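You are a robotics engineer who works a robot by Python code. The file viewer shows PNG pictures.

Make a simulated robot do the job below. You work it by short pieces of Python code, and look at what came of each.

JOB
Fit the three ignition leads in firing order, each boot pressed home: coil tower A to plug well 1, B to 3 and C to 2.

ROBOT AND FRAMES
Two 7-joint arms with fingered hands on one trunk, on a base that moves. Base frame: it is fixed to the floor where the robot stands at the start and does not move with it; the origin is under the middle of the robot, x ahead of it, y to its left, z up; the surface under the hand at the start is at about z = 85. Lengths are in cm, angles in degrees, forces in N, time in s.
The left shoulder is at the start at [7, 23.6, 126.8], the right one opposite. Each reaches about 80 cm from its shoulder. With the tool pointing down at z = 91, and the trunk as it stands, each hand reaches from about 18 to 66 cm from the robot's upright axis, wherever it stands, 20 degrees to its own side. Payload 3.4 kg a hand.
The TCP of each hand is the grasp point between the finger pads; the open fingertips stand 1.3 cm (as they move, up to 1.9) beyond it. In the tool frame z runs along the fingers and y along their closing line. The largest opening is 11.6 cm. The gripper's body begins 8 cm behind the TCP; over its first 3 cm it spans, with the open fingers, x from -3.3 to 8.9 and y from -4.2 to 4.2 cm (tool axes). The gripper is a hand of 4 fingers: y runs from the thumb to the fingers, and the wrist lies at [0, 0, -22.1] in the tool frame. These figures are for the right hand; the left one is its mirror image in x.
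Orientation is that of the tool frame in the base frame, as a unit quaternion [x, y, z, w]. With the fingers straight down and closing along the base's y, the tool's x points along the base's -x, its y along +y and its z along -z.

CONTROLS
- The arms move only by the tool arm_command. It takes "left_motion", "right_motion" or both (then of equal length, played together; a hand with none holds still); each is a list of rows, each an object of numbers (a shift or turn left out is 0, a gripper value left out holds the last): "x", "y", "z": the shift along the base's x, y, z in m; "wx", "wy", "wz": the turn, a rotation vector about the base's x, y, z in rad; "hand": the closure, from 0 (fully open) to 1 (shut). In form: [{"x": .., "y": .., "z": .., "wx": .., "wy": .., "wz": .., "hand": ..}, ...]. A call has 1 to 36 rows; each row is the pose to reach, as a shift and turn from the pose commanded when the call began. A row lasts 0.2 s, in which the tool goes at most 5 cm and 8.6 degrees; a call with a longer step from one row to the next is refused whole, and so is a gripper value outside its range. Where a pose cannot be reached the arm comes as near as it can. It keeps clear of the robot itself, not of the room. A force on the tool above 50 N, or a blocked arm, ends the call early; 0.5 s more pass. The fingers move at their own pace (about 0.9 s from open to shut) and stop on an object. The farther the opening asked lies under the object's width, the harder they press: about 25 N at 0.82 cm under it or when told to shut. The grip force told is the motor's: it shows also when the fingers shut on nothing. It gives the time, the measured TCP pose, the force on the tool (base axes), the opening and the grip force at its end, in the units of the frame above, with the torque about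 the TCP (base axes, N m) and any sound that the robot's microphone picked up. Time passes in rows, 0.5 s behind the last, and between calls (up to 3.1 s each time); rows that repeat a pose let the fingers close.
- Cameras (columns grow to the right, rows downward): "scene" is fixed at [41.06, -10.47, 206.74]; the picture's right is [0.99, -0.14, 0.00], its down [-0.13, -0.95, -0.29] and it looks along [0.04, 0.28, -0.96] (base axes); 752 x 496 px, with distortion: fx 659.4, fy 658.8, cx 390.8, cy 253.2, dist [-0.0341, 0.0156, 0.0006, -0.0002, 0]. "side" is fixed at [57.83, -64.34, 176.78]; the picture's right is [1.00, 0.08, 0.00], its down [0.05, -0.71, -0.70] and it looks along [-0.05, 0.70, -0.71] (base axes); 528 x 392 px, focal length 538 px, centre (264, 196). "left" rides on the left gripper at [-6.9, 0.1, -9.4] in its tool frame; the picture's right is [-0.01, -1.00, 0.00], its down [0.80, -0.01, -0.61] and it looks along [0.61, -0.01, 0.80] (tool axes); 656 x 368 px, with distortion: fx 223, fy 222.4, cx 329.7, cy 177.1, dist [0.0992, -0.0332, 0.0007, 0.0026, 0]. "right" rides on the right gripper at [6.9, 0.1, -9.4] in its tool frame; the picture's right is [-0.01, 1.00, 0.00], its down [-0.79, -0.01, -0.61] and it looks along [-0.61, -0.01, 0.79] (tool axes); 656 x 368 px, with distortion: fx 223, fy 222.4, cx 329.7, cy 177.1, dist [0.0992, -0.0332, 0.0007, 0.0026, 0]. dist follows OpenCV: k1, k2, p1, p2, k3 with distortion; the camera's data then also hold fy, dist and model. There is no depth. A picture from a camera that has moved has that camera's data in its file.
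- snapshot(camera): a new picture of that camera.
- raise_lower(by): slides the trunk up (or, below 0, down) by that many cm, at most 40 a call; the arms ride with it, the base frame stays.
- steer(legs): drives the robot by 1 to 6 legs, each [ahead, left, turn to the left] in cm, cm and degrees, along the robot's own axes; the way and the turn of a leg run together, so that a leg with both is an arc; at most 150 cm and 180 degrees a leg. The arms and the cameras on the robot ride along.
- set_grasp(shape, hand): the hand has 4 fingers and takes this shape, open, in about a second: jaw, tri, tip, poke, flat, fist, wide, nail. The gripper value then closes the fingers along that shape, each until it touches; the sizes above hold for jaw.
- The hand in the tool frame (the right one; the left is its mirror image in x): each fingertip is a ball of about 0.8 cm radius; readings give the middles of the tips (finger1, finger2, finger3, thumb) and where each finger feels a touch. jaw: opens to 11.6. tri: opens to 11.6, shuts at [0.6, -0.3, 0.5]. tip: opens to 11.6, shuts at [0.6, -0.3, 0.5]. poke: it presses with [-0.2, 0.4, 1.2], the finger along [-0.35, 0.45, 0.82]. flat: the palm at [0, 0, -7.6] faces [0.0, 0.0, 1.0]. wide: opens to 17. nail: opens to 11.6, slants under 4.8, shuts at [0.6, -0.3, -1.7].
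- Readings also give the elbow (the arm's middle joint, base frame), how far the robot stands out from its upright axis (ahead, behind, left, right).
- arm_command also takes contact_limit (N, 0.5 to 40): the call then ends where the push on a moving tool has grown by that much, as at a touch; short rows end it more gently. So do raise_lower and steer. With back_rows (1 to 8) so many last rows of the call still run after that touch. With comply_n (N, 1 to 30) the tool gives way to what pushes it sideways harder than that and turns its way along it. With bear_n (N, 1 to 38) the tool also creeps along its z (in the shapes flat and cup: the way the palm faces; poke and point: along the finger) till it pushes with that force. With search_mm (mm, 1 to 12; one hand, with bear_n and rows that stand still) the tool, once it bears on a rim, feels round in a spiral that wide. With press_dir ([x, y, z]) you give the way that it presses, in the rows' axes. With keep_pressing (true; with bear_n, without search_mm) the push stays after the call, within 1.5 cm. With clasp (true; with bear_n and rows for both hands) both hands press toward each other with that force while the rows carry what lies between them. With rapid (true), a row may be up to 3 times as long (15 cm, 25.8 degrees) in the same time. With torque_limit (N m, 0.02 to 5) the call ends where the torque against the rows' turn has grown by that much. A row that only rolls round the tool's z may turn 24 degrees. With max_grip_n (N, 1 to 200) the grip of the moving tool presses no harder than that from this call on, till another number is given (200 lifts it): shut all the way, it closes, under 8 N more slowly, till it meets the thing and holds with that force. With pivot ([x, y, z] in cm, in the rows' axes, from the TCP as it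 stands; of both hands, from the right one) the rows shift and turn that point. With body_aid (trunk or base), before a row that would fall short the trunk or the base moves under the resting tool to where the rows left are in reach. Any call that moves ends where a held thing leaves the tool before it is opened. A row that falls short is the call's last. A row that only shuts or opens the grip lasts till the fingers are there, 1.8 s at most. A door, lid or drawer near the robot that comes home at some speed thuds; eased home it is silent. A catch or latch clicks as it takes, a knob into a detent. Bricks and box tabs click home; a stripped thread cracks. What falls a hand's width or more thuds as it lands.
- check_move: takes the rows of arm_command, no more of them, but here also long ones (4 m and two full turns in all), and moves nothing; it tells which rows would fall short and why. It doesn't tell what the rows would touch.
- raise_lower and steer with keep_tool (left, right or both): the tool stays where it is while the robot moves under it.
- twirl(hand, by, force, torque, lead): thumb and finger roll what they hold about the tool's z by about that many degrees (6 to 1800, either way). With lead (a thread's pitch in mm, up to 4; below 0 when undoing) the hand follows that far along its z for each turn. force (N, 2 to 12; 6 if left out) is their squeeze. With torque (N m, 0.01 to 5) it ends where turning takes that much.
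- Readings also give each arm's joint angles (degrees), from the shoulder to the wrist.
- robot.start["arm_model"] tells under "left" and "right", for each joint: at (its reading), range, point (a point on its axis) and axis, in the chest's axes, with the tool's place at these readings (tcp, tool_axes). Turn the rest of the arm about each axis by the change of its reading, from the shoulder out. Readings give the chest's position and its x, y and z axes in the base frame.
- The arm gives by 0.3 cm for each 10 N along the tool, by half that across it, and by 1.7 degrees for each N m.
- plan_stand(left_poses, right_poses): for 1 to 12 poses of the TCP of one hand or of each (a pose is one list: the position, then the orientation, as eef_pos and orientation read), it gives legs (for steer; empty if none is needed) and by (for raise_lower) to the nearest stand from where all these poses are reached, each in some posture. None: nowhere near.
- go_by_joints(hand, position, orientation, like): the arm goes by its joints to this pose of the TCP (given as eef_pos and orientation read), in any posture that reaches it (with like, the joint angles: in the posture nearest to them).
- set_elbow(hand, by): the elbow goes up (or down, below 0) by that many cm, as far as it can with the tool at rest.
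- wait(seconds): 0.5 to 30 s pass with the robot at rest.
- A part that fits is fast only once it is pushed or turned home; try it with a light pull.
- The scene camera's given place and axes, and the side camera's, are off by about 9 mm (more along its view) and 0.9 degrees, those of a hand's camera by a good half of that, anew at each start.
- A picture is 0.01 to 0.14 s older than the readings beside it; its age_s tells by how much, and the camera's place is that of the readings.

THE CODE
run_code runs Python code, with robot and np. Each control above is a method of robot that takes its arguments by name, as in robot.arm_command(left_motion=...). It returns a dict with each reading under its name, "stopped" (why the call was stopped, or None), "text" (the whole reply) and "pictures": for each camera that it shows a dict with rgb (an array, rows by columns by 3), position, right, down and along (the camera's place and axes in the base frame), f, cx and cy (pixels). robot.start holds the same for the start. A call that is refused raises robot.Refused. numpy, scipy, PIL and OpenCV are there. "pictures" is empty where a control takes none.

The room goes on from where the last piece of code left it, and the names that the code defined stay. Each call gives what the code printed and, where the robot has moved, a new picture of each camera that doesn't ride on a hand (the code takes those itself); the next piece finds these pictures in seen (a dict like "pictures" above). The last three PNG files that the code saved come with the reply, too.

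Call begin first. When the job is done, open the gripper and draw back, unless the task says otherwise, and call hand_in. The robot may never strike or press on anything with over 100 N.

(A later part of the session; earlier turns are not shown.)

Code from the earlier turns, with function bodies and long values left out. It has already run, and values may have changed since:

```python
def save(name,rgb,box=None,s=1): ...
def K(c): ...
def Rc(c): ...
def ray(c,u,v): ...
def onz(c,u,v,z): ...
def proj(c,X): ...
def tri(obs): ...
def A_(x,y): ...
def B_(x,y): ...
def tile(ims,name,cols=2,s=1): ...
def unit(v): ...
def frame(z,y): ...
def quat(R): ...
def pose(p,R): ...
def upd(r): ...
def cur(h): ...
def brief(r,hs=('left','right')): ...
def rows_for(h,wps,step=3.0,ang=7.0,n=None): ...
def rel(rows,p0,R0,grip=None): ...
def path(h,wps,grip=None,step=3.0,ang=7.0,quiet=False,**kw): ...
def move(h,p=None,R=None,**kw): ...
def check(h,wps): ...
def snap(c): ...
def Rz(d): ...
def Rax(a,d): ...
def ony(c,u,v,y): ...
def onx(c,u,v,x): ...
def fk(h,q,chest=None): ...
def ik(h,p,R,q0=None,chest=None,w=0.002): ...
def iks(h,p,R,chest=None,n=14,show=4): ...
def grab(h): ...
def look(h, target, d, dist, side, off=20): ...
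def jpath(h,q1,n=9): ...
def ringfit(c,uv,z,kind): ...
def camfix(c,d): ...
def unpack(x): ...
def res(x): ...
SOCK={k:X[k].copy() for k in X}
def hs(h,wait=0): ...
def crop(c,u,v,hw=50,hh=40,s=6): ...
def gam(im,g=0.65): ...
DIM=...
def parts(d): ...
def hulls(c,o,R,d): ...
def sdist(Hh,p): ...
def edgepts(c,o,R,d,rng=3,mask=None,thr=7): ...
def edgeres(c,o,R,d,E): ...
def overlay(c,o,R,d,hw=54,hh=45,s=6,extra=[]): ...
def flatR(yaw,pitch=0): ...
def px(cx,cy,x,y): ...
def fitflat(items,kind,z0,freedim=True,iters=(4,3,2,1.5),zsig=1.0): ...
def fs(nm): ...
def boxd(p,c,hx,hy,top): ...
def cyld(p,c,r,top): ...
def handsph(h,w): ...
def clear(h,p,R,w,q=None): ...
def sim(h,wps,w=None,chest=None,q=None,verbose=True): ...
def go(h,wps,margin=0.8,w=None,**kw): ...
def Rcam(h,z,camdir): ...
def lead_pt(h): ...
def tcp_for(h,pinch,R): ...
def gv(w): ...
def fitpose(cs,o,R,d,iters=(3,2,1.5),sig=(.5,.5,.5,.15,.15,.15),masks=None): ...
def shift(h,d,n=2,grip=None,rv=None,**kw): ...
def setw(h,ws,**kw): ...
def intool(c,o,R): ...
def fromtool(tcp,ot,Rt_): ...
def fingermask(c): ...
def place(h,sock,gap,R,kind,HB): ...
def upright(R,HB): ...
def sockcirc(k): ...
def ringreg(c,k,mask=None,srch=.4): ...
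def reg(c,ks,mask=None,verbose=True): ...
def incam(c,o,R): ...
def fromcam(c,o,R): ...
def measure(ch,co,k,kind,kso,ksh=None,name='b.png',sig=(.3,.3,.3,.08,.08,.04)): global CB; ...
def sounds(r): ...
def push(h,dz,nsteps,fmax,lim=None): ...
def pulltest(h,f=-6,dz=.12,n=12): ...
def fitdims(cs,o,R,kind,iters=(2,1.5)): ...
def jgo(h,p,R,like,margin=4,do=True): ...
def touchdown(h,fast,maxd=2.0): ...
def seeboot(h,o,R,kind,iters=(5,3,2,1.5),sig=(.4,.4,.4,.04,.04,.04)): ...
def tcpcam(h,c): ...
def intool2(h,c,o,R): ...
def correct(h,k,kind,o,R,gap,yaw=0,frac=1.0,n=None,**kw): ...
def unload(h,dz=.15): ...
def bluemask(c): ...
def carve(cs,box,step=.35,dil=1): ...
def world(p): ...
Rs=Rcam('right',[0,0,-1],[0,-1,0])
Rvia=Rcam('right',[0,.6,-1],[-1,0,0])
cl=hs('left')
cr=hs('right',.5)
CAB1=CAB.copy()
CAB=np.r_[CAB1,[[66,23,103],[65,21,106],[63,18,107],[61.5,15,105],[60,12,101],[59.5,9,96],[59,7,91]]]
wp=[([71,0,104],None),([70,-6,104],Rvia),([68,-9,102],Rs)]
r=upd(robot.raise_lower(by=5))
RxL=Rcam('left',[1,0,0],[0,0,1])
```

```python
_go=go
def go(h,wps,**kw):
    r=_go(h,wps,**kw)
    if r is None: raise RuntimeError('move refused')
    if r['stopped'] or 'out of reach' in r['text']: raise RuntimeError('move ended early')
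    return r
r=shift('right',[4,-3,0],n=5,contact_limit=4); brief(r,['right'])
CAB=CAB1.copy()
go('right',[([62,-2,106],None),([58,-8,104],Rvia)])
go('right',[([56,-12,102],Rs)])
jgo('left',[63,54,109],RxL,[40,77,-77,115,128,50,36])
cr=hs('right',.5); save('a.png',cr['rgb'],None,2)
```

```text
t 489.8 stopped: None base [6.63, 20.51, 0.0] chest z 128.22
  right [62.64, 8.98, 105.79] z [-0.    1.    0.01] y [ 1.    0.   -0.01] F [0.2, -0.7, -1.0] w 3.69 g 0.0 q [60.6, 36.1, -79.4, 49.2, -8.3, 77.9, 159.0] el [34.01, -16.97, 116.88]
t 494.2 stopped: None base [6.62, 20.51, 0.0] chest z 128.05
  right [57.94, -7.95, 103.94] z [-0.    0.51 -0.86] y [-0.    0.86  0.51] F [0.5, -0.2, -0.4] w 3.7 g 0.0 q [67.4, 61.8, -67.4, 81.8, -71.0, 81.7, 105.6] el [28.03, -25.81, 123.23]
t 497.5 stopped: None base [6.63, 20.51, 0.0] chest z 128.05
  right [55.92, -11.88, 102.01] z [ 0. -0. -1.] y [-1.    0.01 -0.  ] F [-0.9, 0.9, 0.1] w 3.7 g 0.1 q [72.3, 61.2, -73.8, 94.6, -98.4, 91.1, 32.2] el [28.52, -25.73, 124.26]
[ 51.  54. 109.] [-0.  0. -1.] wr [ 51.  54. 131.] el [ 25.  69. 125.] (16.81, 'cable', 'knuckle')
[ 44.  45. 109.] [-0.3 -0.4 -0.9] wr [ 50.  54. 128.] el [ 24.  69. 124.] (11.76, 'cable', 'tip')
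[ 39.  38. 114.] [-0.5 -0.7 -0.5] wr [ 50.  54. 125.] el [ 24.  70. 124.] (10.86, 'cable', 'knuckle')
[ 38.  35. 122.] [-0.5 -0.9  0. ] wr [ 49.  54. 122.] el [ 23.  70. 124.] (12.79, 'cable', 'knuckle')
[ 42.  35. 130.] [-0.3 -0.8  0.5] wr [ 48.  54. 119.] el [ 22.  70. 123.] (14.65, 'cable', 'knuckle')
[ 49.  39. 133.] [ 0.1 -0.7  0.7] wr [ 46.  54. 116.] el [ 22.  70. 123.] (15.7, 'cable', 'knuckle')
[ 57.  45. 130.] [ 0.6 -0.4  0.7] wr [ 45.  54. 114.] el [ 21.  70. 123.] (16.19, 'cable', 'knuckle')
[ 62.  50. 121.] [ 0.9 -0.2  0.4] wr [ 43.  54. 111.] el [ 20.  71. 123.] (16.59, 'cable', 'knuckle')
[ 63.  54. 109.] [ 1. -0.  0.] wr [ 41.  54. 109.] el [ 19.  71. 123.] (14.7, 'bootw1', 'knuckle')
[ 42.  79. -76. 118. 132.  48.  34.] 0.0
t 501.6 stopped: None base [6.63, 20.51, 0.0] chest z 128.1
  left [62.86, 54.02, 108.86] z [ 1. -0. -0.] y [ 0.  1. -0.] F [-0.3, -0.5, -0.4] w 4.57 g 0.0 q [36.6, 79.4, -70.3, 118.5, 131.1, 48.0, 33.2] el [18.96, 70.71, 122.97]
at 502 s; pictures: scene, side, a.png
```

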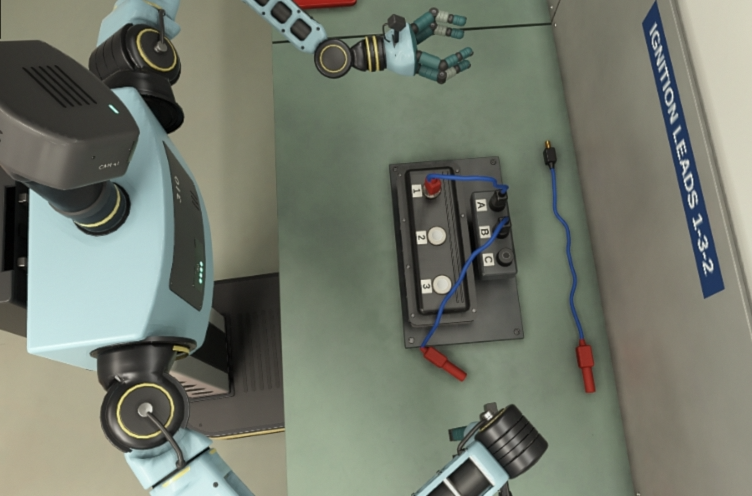

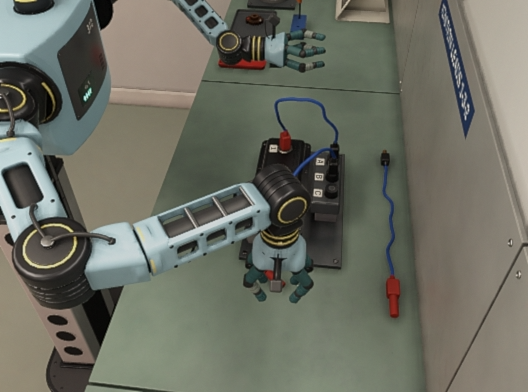

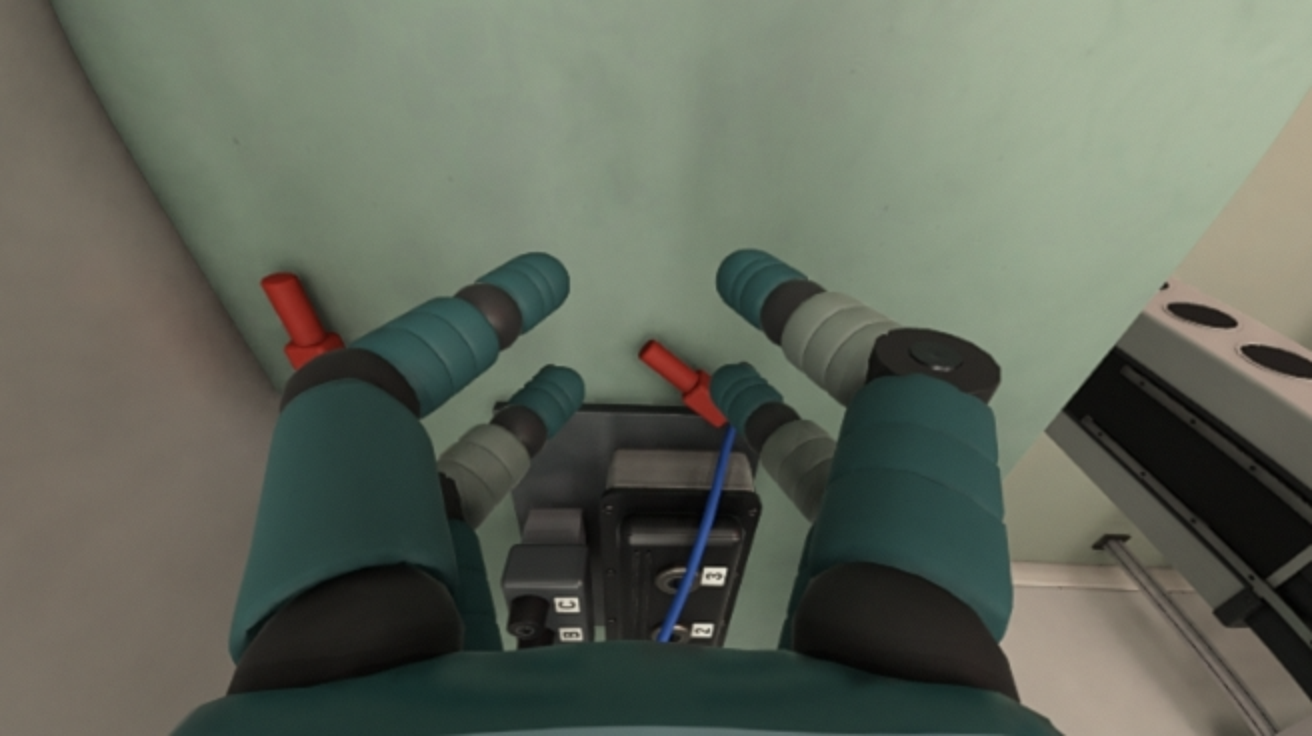

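```python
s1=fs('scene')
tip,e=tri([(cr,650/2,350/2),(s1,464,377.5)]); ctr,e2=tri([(cr,712/2,401/2),(s1,435.5,357)]); print(tip,e,ctr,e2)
a=unit(np.r_[(tip-ctr)[:2],0]); o=tip-a*4.45
Rp=Rcam('right',[0,0,-1],a); pp=tcp_for('right',np.r_[o[:2],86.1]+a*2.8,Rp)
go('right',[(pp+[0,-2,8],Rp),(pp+[0,0,4],Rp)],grip=gv(3.5))
c=hs('right',.6); s2=fs('side')
ims=[]
for y in (np.cross([0,0,1],a),[0,0,1]):
    o_,R_=fitpose([c,cr,s1],o,frame(a,y),DIM['r'],iters=(5,3,2,1.5),masks=[fingermask(x) for x in (c,cr,s1)],sig=(.5,.5,.5,.15,.15,.3)); print(o_,R_.T)
    ims+=[overlay(c,o_,R_,DIM['r'],65,55,5),overlay(cr,o_,R_,DIM['r'],65,55,5)]
tile(ims,'b.png'); save('a.png',c['rgb'],None,2)
```

```text
[56.36  0.04 85.94] [0.21, 0.21] [51.79  4.29 86.82] [0.22, 0.22]
t 505.2 stopped: None base [6.63, 20.51, 0.0] chest z 128.1
  right [56.54, -0.3, 90.47] z [-0.01 -0.   -1.  ] y [-0.68 -0.74  0.01] F [0.6, 0.4, 0.8] w 3.49 g 0.0 q [64.7, 42.4, -82.1, 87.3, -108.2, 80.2, -2.3] el [33.64, -19.61, 119.0]
[53.31  2.84 86.29] [[-0.13  0.01 -0.99]
 [ 0.69  0.72 -0.08]
 [ 0.71 -0.69 -0.1 ]]
[53.31  2.75 86.33] [[ 0.69  0.73  0.03]
 [ 0.04 -0.08  1.  ]
 [ 0.72 -0.68 -0.08]]
at 506 s; pictures: scene, side, b.png, a.png
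```

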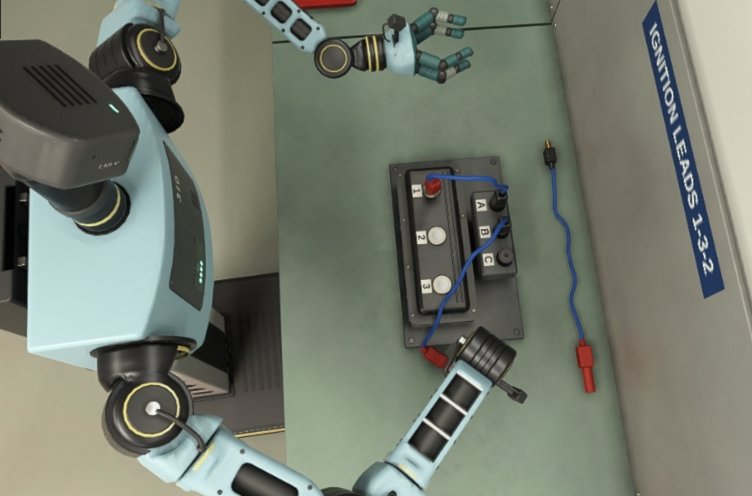

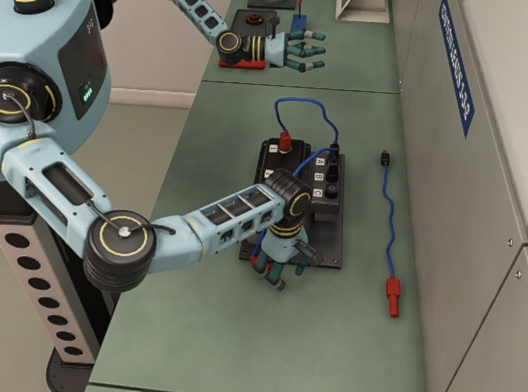

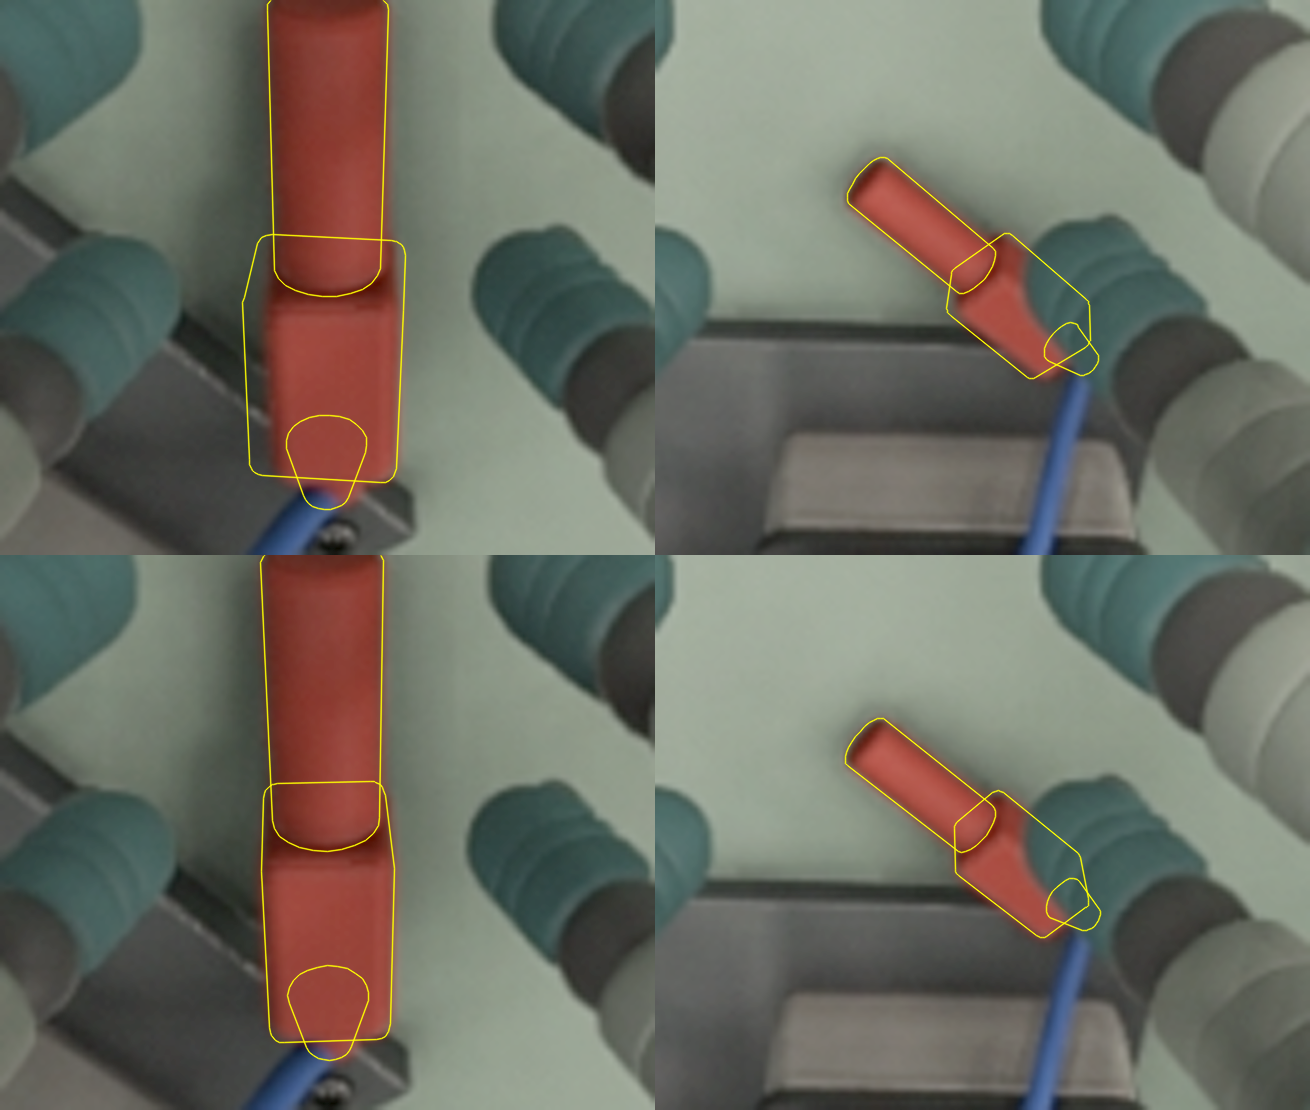

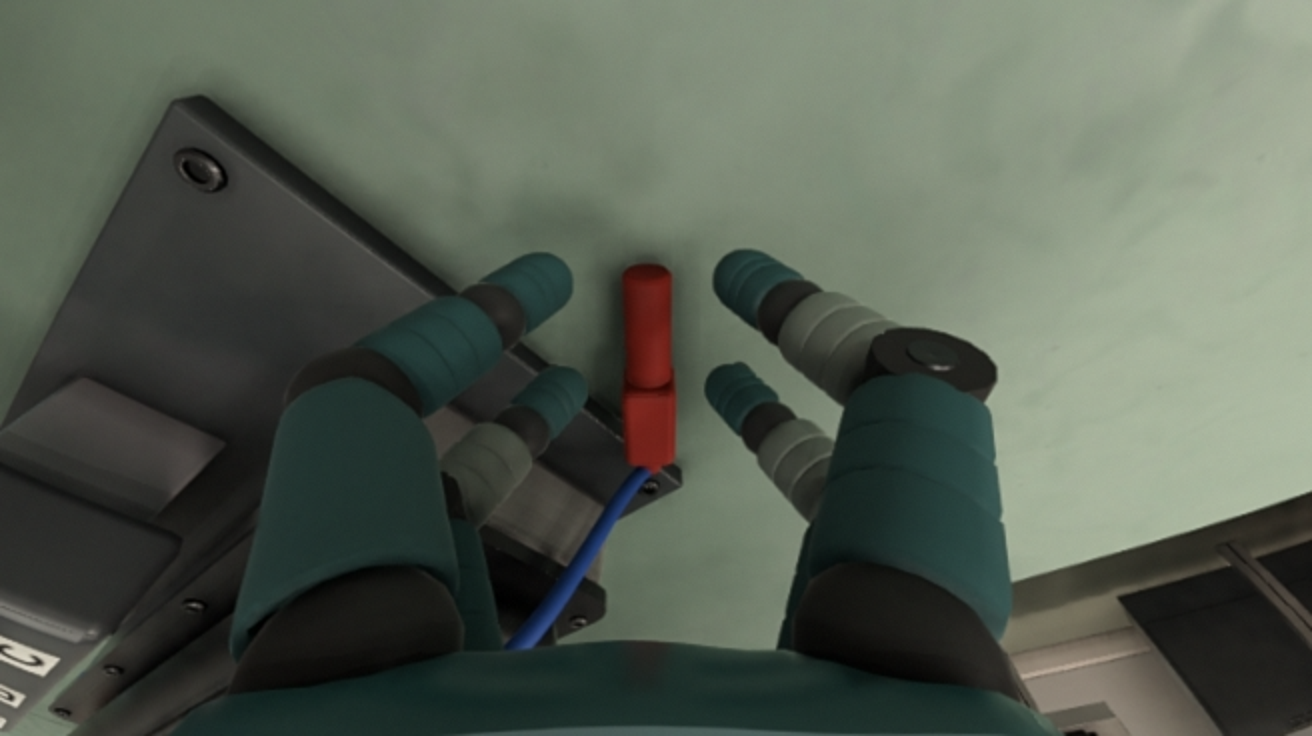

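```python
o,R=fitpose([c],o_,R_,DIM['r'],masks=[fingermask(c)],sig=(.4,.1,.4,.02,.05,.03))
t=intool2('right',c,o,R); pt_=t[0]+t[1][:,2]*2.8; print(pt_, (o+R[:,2]*2.8))
Rt=cur('right')[1]; d=Rt@np.array([pt_[0]+1.9,pt_[1],0]); print(d)
shift('right',[d[0],d[1],-1],n=2,contact_limit=4)
r=touchdown('right',2.2)
assert r['stopped'] and cur('right')[0][2]<86.6
shift('right',[0,0,.27])
r=setw('right',[3.0,2.5,2.1,1.7,1.3,.7,.7,.7])
assert r['right_finger_force']>12
r=shift('right',[0,0,3],n=5,contact_limit=5); brief(r,['right'])
c1=hs('right',.5)
o,R=fitpose([c1],*fromtool(tcpcam('right',c1),np.array([-4.7,0,.3]),t[1]),DIM['r'],iters=(5,3,2,1.5),masks=[fingermask(c1)]); HBt=intool2('right',c1,o,R); CBt=incam(c1,o,R); print(HBt)
tile([gam(crop(c1,325,200,110,90,3)),overlay(c1,o,R,DIM['r'],65,65,5)],'a.png')
```

```text
[-1.58  0.04  4.38] [55.36  0.81 86.15]
[ 0.2  -0.25 -0.  ]
t 510.8 stopped: stopped in row 11 (right hand): the force on the tool changed by as much as was asked; the commanded pose now lies on the row's line, as far along as the tool got base [6.63, 20.51, 0.0] chest z 128.09
  right [56.78, -0.52, 86.48] z [-0.01 -0.   -1.  ] y [-0.68 -0.74  0.01] F [-1.0, 0.8, 0.1] w 3.49 g 0.2 q [61.4, 39.7, -83.5, 81.4, -110.2, 75.4, -4.4] el [33.36, -18.38, 117.61]
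t 518.4 stopped: None base [6.63, 20.51, 0.0] chest z 128.1
  right [56.8, -0.52, 86.65] z [-0.01 -0.   -1.  ] y [-0.68 -0.74  0.01] F [0.0, -0.01, 0.08] w 1.61 g 25.2 q [61.6, 39.9, -83.5, 81.7, -110.1, 75.6, -4.3] el [33.52, -18.47, 117.43]
  >> right_touch: [-, [-1.92, 0.81, 0.32], [-1.88, -0.93, 0.45], -]
  tips [[1.89, 0.1, -0.14], [-1.83, 1.33, 0.33], [-1.88, -1.46, 0.3], [1.81, -0.72, 0.0]]
t 520.1 stopped: None base [6.63, 20.51, 0.0] chest z 128.1
  right [56.75, -0.53, 89.69] z [-0. -0. -1.] y [-0.68 -0.74  0.01] F [-0.5, -0.6, -0.5] w 1.61 g 24.6 q [63.9, 41.8, -82.2, 85.6, -108.7, 79.1, -3.3] el [33.51, -18.94, 118.7]
  >> right_touch: [-, [-1.82, 0.81, 0.43], [-1.9, -0.91, 0.43], -]
(array([-4.73,  0.02,  0.43]), array([[ 0.01,  0.04,  1.  ],
       [-1.  ,  0.02,  0.  ],
       [-0.02, -1.  ,  0.04]]))
at 521 s; pictures: scene, side, a.png
```

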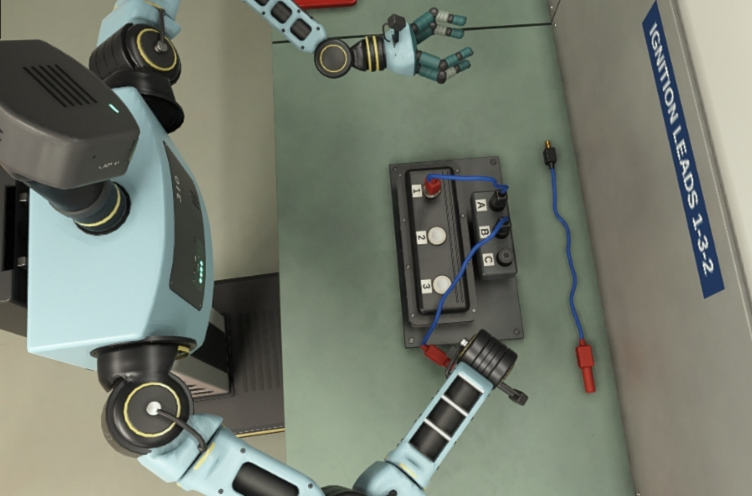

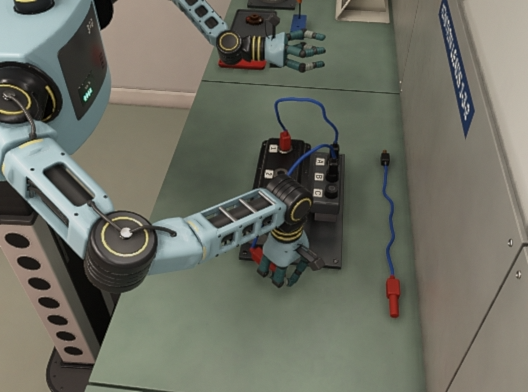

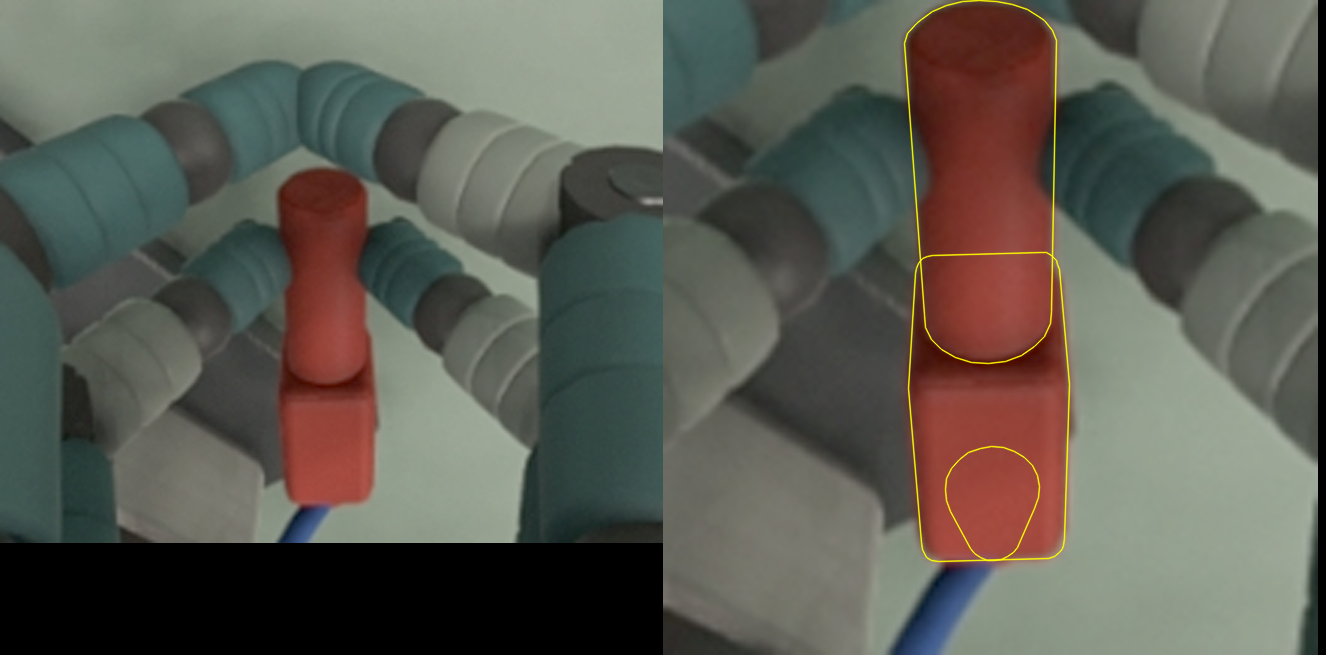

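```python
yaw=-15; dL=np.array([np.cos(np.radians(yaw)),np.sin(np.radians(yaw)),0]); dR=np.array([-dL[1],dL[0],0])
RhR=Rcam('right',dR,[0,0,-1]); RhL=Rcam('left',dL,[0,0,1]); HO=np.array([48,10.5,103.5])
phR=tcp_for('right',HO-[0,0,2.8],RhR); Rm=Rcam('right',[0,0,-1],-dR)
p,R=cur('right')
wp=[(p+[0,0,7],None),(tcp_for('right',[50,2,98.5],Rm),Rm),(phR+[0,-2,.5],RhR),(phR,RhR)]
sim('right',wp)
phL=tcp_for('left',HO+[0,0,2.9],RhL); pwL=tcp_for('left',SOCK['w3']+[0,0,2.9],RhL)
sim('left',[([48,48,109],RxL),([42,30,108],RhL),(phL-dL*7,RhL),(phL,RhL),(pwL+[0,0,6],RhL),(pwL,RhL)])
go('right',wp[:2],step=2,ang=5); go('right',wp[2:],step=2,ang=5)
c=hs('right',.5); save('a.png',c['rgb'],None,2)
```

```text
[56.8 -0.5 96.7] q [  70.   44.  -79.   91. -104.   87.   -2.] err 0.0 clear (7.11, 'cover', 'knuckle')
   [49.5  0.2 99. ] q [  65.   54.  -74.  112. -105.   91.   71.] err 0.0 clear (7.85, 'cover', 'link')
   [47.9  8.1 99.3] q [  7.  58. -41.  99. -18.  49. -30.] err 0.0 clear (3.37, 'cover', 'tip')
   [47.9 10.1 98.8] q [  8.  56. -43.  99. -20.  46. -30.] err 0.0 clear (1.74, 'cover', 'tip')
   [ 48.  48. 109.] q [ 31.  86. -89. 141. 114.  73.  32.] err 1.27 clear (11.58, 'cable', 'knuckle')
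   [ 42.  30. 108.] q [  65.   43. -133.  141.  119.  102.   16.] err 2.01 clear (8.69, 'cable', 'tip')
   [ 40.8  12.4 108.3] q [  53.    6. -114.  121.  135.  109.    1.] err 0.0 clear (9.89, 'cable', 'tip')
   [ 47.6  10.6 108.3] q [  56.    7. -107.  113.  142.   98.    4.] err 0.0 clear (11.01, 'cover', 'tip')
   [ 54.1  15.9 105.6] q [  60.   19. -108.  112.  142.   86.   13.] err 0.0 clear (6.3, 'cable', 'knuckle')
   [54.1 15.9 99.6] q [  55.   17. -112.  101.  136.   84.   20.] err 0.0 clear (1.92, 'cover', 'knuckle')
t 526.7 stopped: None base [6.63, 20.51, 0.0] chest z 128.1
  right [49.52, 0.05, 98.83] z [ 0.  0. -1.] y [-0.97  0.26 -0.  ] F [0.7, -0.3, -0.5] w 1.61 g 25.0 q [64.4, 54.3, -73.2, 113.3, -105.6, 91.4, 71.2] el [30.11, -23.5, 121.03]
  >> right_touch: [-, [-1.93, 0.76, 0.38], [-1.91, -0.89, 0.45], -]
t 531.2 stopped: None base [6.63, 20.51, 0.0] chest z 128.36
  right [47.86, 10.25, 99.0] z [0.26 0.97 0.  ] y [-0.97  0.26  0.  ] F [-0.2, 0.3, 0.9] w 1.6 g 24.7 q [11.6, 57.9, -48.2, 99.4, -15.0, 45.3, -33.6] el [18.46, -25.11, 112.46]
  >> right_touch: [-, [-1.84, 0.93, 0.39], [-1.97, -0.76, 0.43], -]
at 532 s; pictures: scene, side, a.png
```

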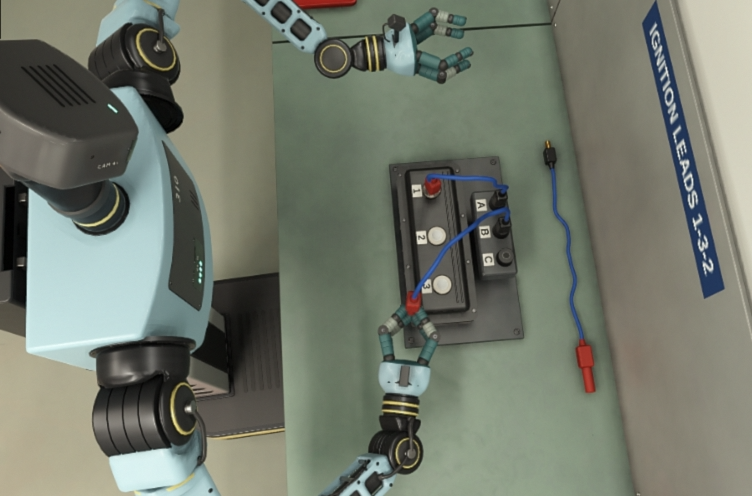

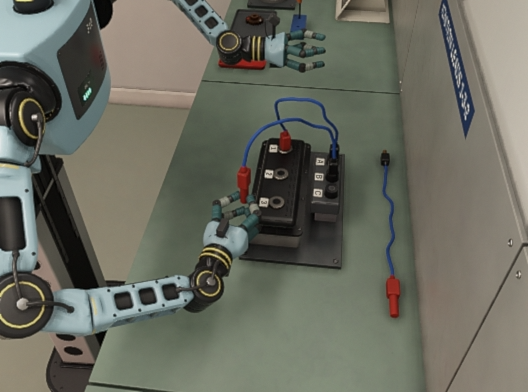

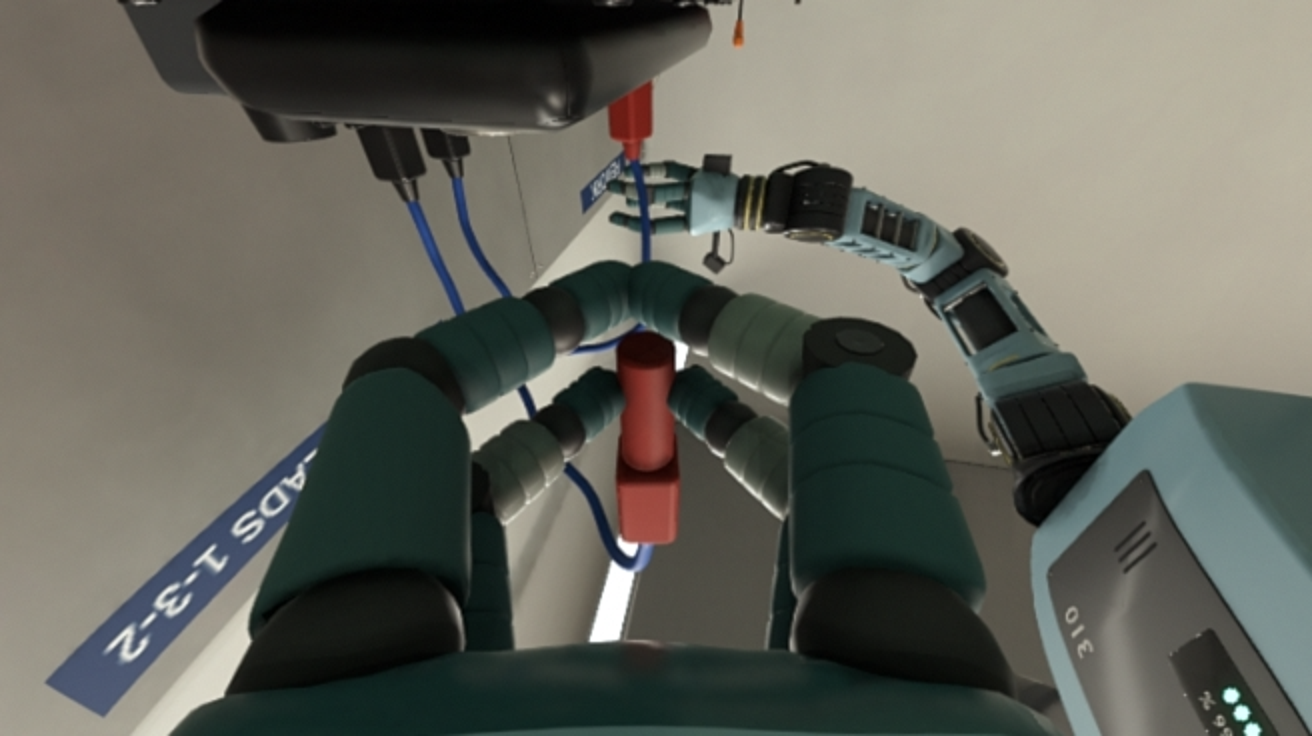

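```python
r=upd(robot.steer(legs=[[-7,-5,0]],keep_tool='right')); brief(r)
assert not r['stopped']
c,o,R=seeboot('right',*fromcam(hs('right'),*CBt),'r'); print(o,R.T)
wp=[([45,42,108],RxL),([41,27,108],RhL),(phL-dL*7,RhL)]
sim('left',wp)
go('left',wp)
cl=hs('left',.6); cr=hs('right')
o,R=fitpose([cl,cr],o,R,DIM['r'],iters=(6,4,3,2,1.5),masks=[fingermask(cl),fingermask(cr)]); print(o,R.T)
save('a.png',cl['rgb'],None,2); tile([overlay(x,o,R,DIM['r'],65,65,5) for x in (cl,cr)],'b.png')
```

```text
t 536.0 stopped: None base [-0.48, 15.64, -0.4] chest z 128.21
  left [55.91, 48.96, 109.1] z [ 1. -0. -0.] y [0. 1. 0.] F [-0.9, -0.4, 0.6] w 4.57 g 0.1 q [36.6, 79.3, -70.3, 118.2, 131.1, 47.9, 33.2] el [11.84, 65.44, 122.65]
  right [47.87, 10.17, 98.83] z [ 0.25  0.97 -0.  ] y [-0.97  0.25  0.  ] F [-0.1, -1.4, -1.0] w 1.6 g 24.9 q [26.1, 44.0, -54.5, 85.8, -22.3, 44.1, -25.1] el [17.38, -24.95, 109.63]
  >> right_touch: [-, [-1.8, 0.91, 0.41], [-1.85, -0.81, 0.47], -]
[ 48.09  10.89 103.68] [[ 0.96 -0.28 -0.02]
 [-0.28 -0.96 -0.05]
 [-0.01  0.05 -1.  ]]
   [ 45.  42. 108.] q [ 27.  81. -78. 138. 124.  69.  25.] err 0.0 clear (8.82, 'cable', 'tip')
   [ 41.  27. 108.] q [ 27.  61. -84. 141. 120.  67.   8.] err 0.0 clear (9.22, 'cable', 'tip')
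   [ 40.8  12.4 108.3] q [ 28.  25. -86. 125. 123.  77. -11.] err 0.0 clear (11.16, 'cable', 'tip')
t 541.6 stopped: None base [-0.46, 15.66, -0.4] chest z 128.3
  left [40.67, 12.3, 108.28] z [ 0.97 -0.26 -0.  ] y [0.26 0.97 0.  ] F [-0.1, 0.3, 0.0] w 4.57 g 0.0 q [26.7, 25.2, -85.4, 125.3, 121.6, 76.8, -11.2] el [18.49, 48.28, 105.18]
  >> right_touch: [-, [-1.77, 0.94, 0.47], [-1.88, -0.76, 0.39], -]
[ 48.16  10.89 103.59] [[ 0.96 -0.26 -0.02]
 [-0.26 -0.97  0.02]
 [-0.03 -0.01 -1.  ]]
at 542 s; pictures: scene, side, a.png, b.png
```

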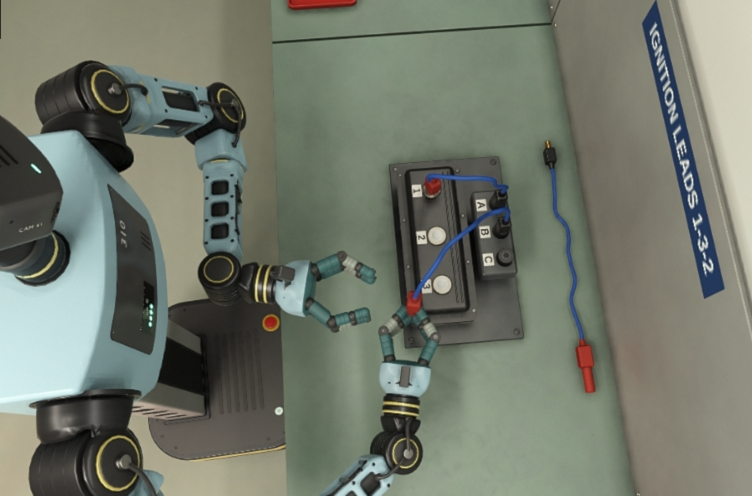

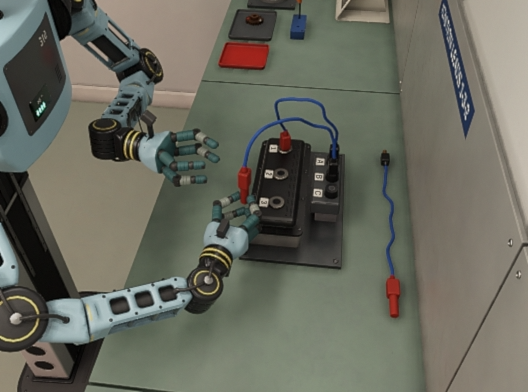

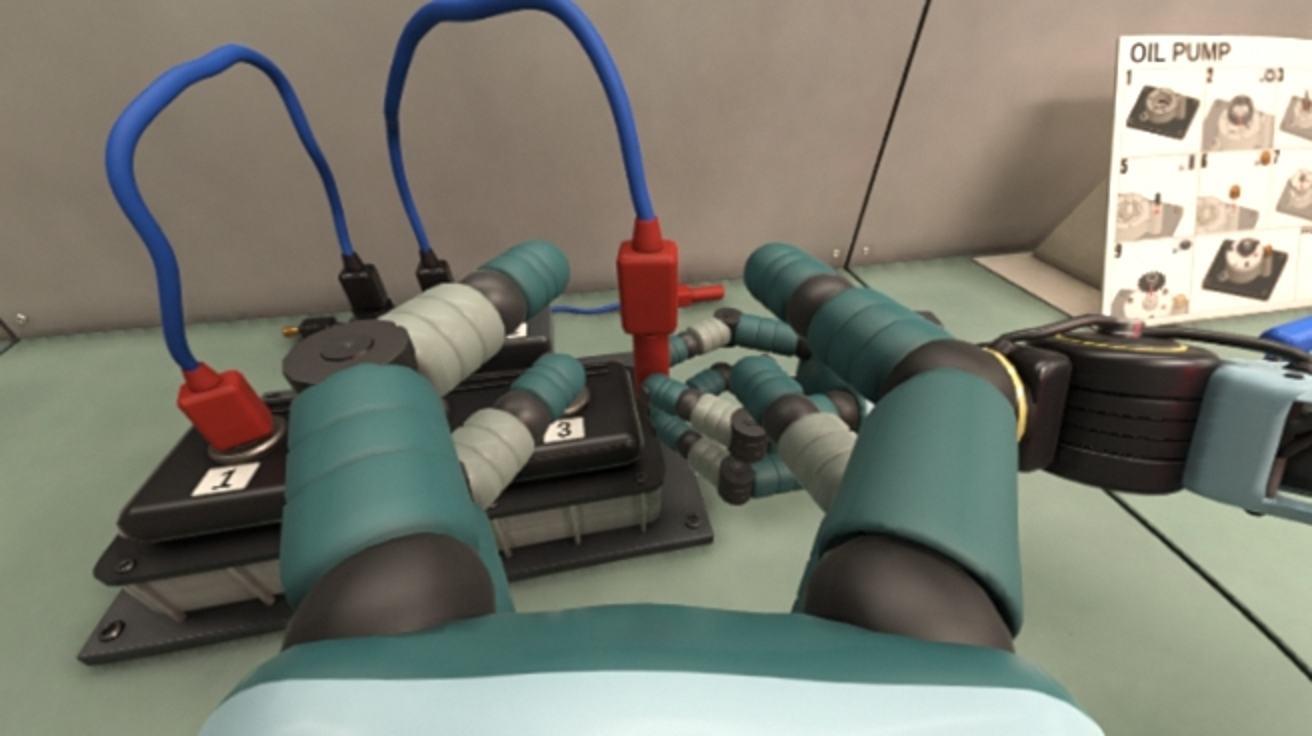

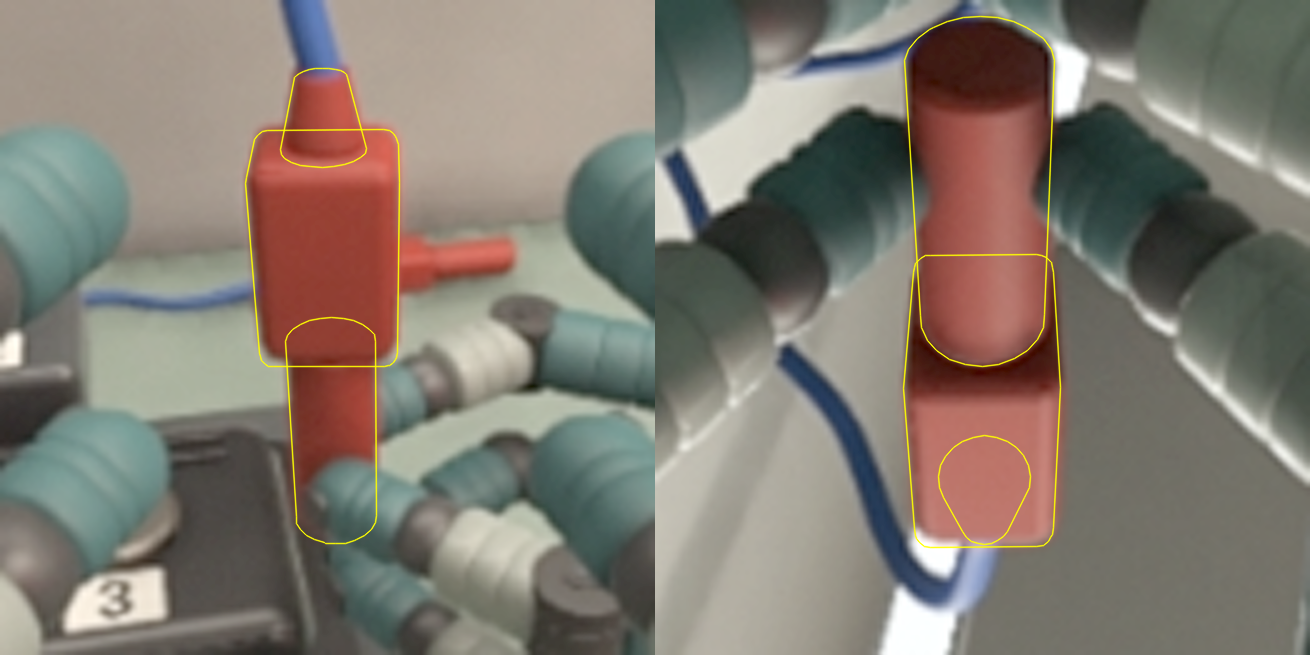

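```python
def approach(h,o,R,s):
    zt=R[:,0]*np.sign(R[:,0]@cur(h)[1][:,2]) if abs(R[:,0]@cur(h)[1][:,2])>.7 else R[:,1]*np.sign(R[:,1]@cur(h)[1][:,2])
    R2=Rcam(h,zt,-R[:,2]); pr=tcp_for(h,o-R[:,2]*s,R2)
    go(h,[(pr-R2[:,2]*3,R2)],step=1.5)
    c,o,R=seeboot(h,o,R,'r'); t=intool2(h,c,o,R); print('pinch point in tool',t[0]-t[1][:,2]*s)
    d=tcpcam(h,c)[1]@(t[0]-t[1][:,2]*s-lead_pt(h)); print(d); assert np.linalg.norm(d)<4.2
    r=shift(h,d,n=6,contact_limit=3); brief(r)
    c,o,R=seeboot(h,o,R,'r'); t=intool2(h,c,o,R); print('pinch point in tool',t[0]-t[1][:,2]*s,t[1].T)
    save('a.png',c['rgb'],None,2); save('b.png',overlay(c,o,R,DIM['r'],65,65,5))
    return c,o,R
c,o,R=approach('left',o,R,2.7)
```

```text
t 545.4 stopped: None base [-0.46, 15.66, -0.4] chest z 128.29
  left [44.95, 11.8, 108.27] z [ 0.96 -0.26 -0.02] y [ 0.26  0.96 -0.02] F [0.1, 0.4, -0.5] w 4.57 g 0.0 q [29.6, 24.2, -80.4, 120.6, 127.8, 71.4, -9.4] el [19.94, 48.0, 105.76]
  >> right_touch: [-, [-1.81, 0.89, 0.32], [-1.97, -0.77, 0.49], -]
pinch point in tool [ 1.89 -0.06  3.96]
[ 3.37 -0.98 -0.05]
t 548.7 stopped: None base [-0.46, 15.66, -0.4] chest z 128.26
  left [48.47, 10.75, 108.25] z [ 0.96 -0.26 -0.02] y [ 0.26  0.96 -0.02] F [-0.1, 0.4, -0.3] w 4.57 g 0.0 q [33.1, 21.6, -78.5, 114.6, 131.4, 68.3, -8.3] el [21.77, 46.97, 106.37]
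  right [47.99, 10.02, 98.8] z [ 0.26  0.97 -0.  ] y [-0.97  0.26  0.  ] F [0.4, -0.2, -0.3] w 1.6 g 25.1 q [26.1, 44.1, -54.5, 86.0, -22.3, 43.9, -25.1] el [17.38, -24.95, 109.63]
  >> right_touch: [-, [-1.89, 0.91, 0.38], [-1.89, -0.83, 0.39], -]
pinch point in tool [1.95 0.04 0.36] [[ 0.13  0.01  0.99]
 [-0.   -1.    0.01]
 [ 0.99 -0.   -0.13]]
at 549 s; pictures: scene, side, a.png, b.png
```

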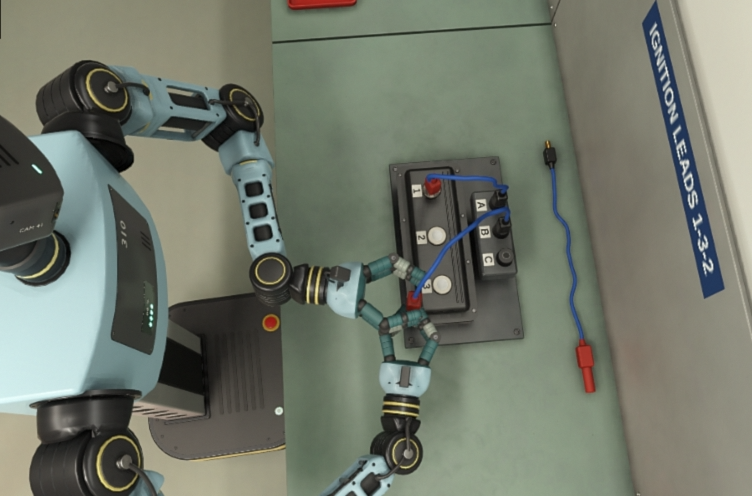

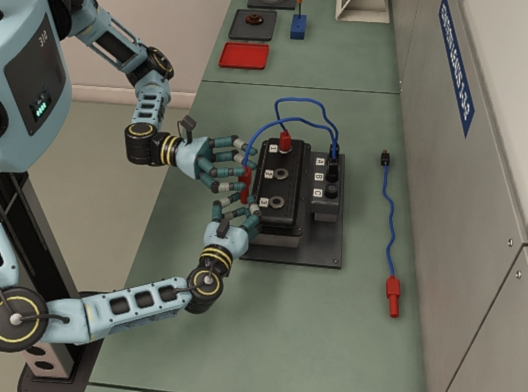

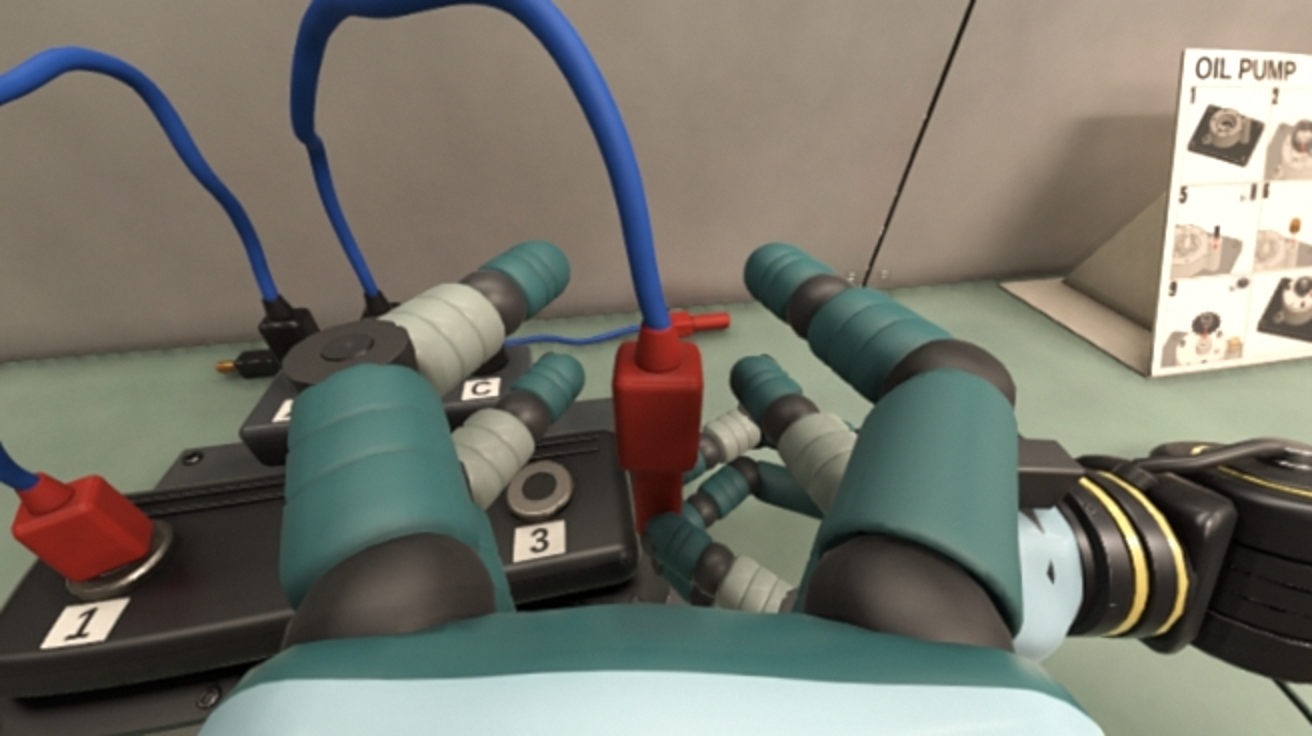

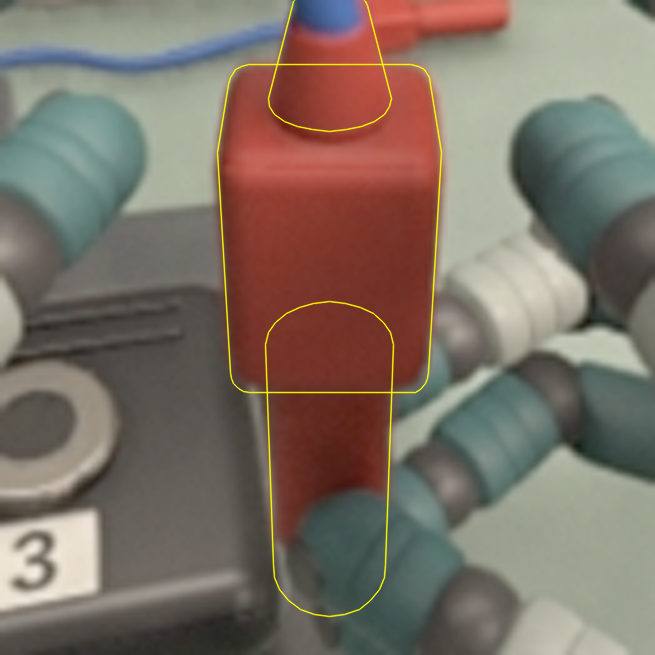

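```python
cr=hs('right'); o,R=fitpose([c,cr],np.array([48.16,10.89,103.59]),frame([-.03,-.01,-1],[-.26,-.97,.02]),DIM['r'],iters=(5,3,2,1.5),masks=[fingermask(c),fingermask(cr)])
t=intool2('left',c,o,R); pin_=t[0]-t[1][:,2]*2.7; print(pin_,t[1][:,2])
assert np.linalg.norm(pin_-lead_pt('left'))<.45
r=setw('left',[3.8,3.2,2.7,2.3,1.8,1.3,.8,.4,.4,.4])
assert r['left_finger_force']>15
r=setw('right',[1.4,2,3,4,4])
r=shift('right',-cur('right')[1][:,2]*9,n=8,contact_limit=4); brief(r)
cl,o,R=seeboot('left',o,R,'r'); t=intool2('left',cl,o,R); print('pinch point in tool',t[0]-t[1][:,2]*2.7,t[1][:,2]); HB=t; CB=incam(cl,o,R)
save('a.png',cl['rgb'],None,2); save('b.png',overlay(cl,o,R,DIM['r'],65,65,5))
```

```text
[ 2.    0.03 -0.09] [ 1.    0.   -0.01]
Traceback (most recent call last):
  File "code77", line 4, in <module>
    assert np.linalg.norm(pin_-lead_pt('left'))<.45
           ^^^^^^^^^^^^^^^^^^^^^^^^^^^^^^^^^^^^^^^^
AssertionError
at 551 s; pictures: none, as the robot has not moved
```

```python
shift('left',-cur('left')[1][:,2]*.47,n=2)
c=hs('left',.5); cr=hs('right'); o,R=fitpose([c,cr],o,R,DIM['r'],iters=(4,3,2,1.5),masks=[fingermask(c),fingermask(cr)])
t=intool2('left',c,o,R); pin_=t[0]-t[1][:,2]*2.7; print(pin_,t[1][:,2])
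assert np.linalg.norm(pin_-lead_pt('left'))<.45
r=setw('left',[3.8,3.2,2.7,2.3,1.8,1.3,.8,.4,.4,.4])
assert r['left_finger_force']>15
r=setw('right',[1.4,2,3,4,4])
r=shift('right',-cur('right')[1][:,2]*9,n=8,contact_limit=4); brief(r)
cl=hs('left',.5); cr=hs('right'); o,R=fitpose([cl,cr],o,R,DIM['r'],iters=(4,3,2,1.5),masks=[fingermask(cl),fingermask(cr)])
t=intool2('left',cl,o,R); print('pinch point in tool',t[0]-t[1][:,2]*2.7,t[1][:,2]); HB=t; CB=incam(cl,o,R)
save('a.png',cl['rgb'],None,2); tile([overlay(x,o,R,DIM['r'],65,65,5) for x in (cl,cr)],'b.png')
```

```text
[1.85 0.1  0.29] [ 1. -0. -0.]
t 559.2 stopped: None base [-0.46, 15.66, -0.4] chest z 128.26
  left [47.92, 10.93, 108.15] z [ 0.96 -0.27 -0.02] y [ 0.26  0.96 -0.02] F [0.01, 0.17, 0.4] w 1.92 g 24.7 q [32.7, 21.9, -78.7, 115.5, 131.1, 68.8, -8.5] el [21.08, 46.9, 106.29]
  >> left_touch: [-, [1.9, 1.13, 0.34], [1.82, -1.53, 0.4], -]
  >> right_touch: [-, [-1.9, 0.76, 0.37], [-1.91, -0.92, 0.37], -]
  tips [[-1.92, 0.76, 0.25], [1.94, 1.62, 0.36], [1.92, -1.9, 0.37], [-1.96, -1.18, 0.18]]
t 561.8 stopped: None base [-0.46, 15.66, -0.4] chest z 128.26
  right [47.95, 10.28, 98.94] z [ 0.26  0.97 -0.  ] y [-0.97  0.26  0.01] F [-0.02, -0.22, -0.29] w 4.13 g 0.1 q [26.0, 44.0, -54.5, 86.3, -22.3, 43.7, -25.2] el [17.38, -24.95, 109.63]
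  >> left_touch: [-, [1.93, 1.08, 0.41], [1.84, -1.58, 0.37], -]
  tips [[1.88, 2.87, 0.37], [-1.91, 2.91, 0.51], [-1.95, -2.81, 0.5], [1.76, -2.68, 0.45]]
t 565.9 stopped: None base [-0.46, 15.66, -0.4] chest z 128.26
  left [47.94, 10.91, 108.14] z [ 0.96 -0.26 -0.02] y [ 0.26  0.96 -0.02] F [-0.8, -0.2, 0.2] w 1.87 g 24.4 q [32.7, 21.8, -78.7, 115.4, 131.1, 68.8, -8.4] el [21.08, 46.9, 106.29]
  right [45.57, 1.45, 98.81] z [ 0.26  0.97 -0.  ] y [-0.97  0.26  0.  ] F [-0.1, -0.2, -0.7] w 4.13 g 0.1 q [18.8, 55.1, -48.4, 87.5, -16.7, 53.7, -28.7] el [13.92, -29.36, 112.28]
  >> left_touch: [-, [1.89, 1.09, 0.4], [1.82, -1.43, 0.42], -]
pinch point in tool [ 1.57 -0.09  0.2 ] [1.   0.04 0.01]
at 566 s; pictures: scene, side, a.png, b.png
```

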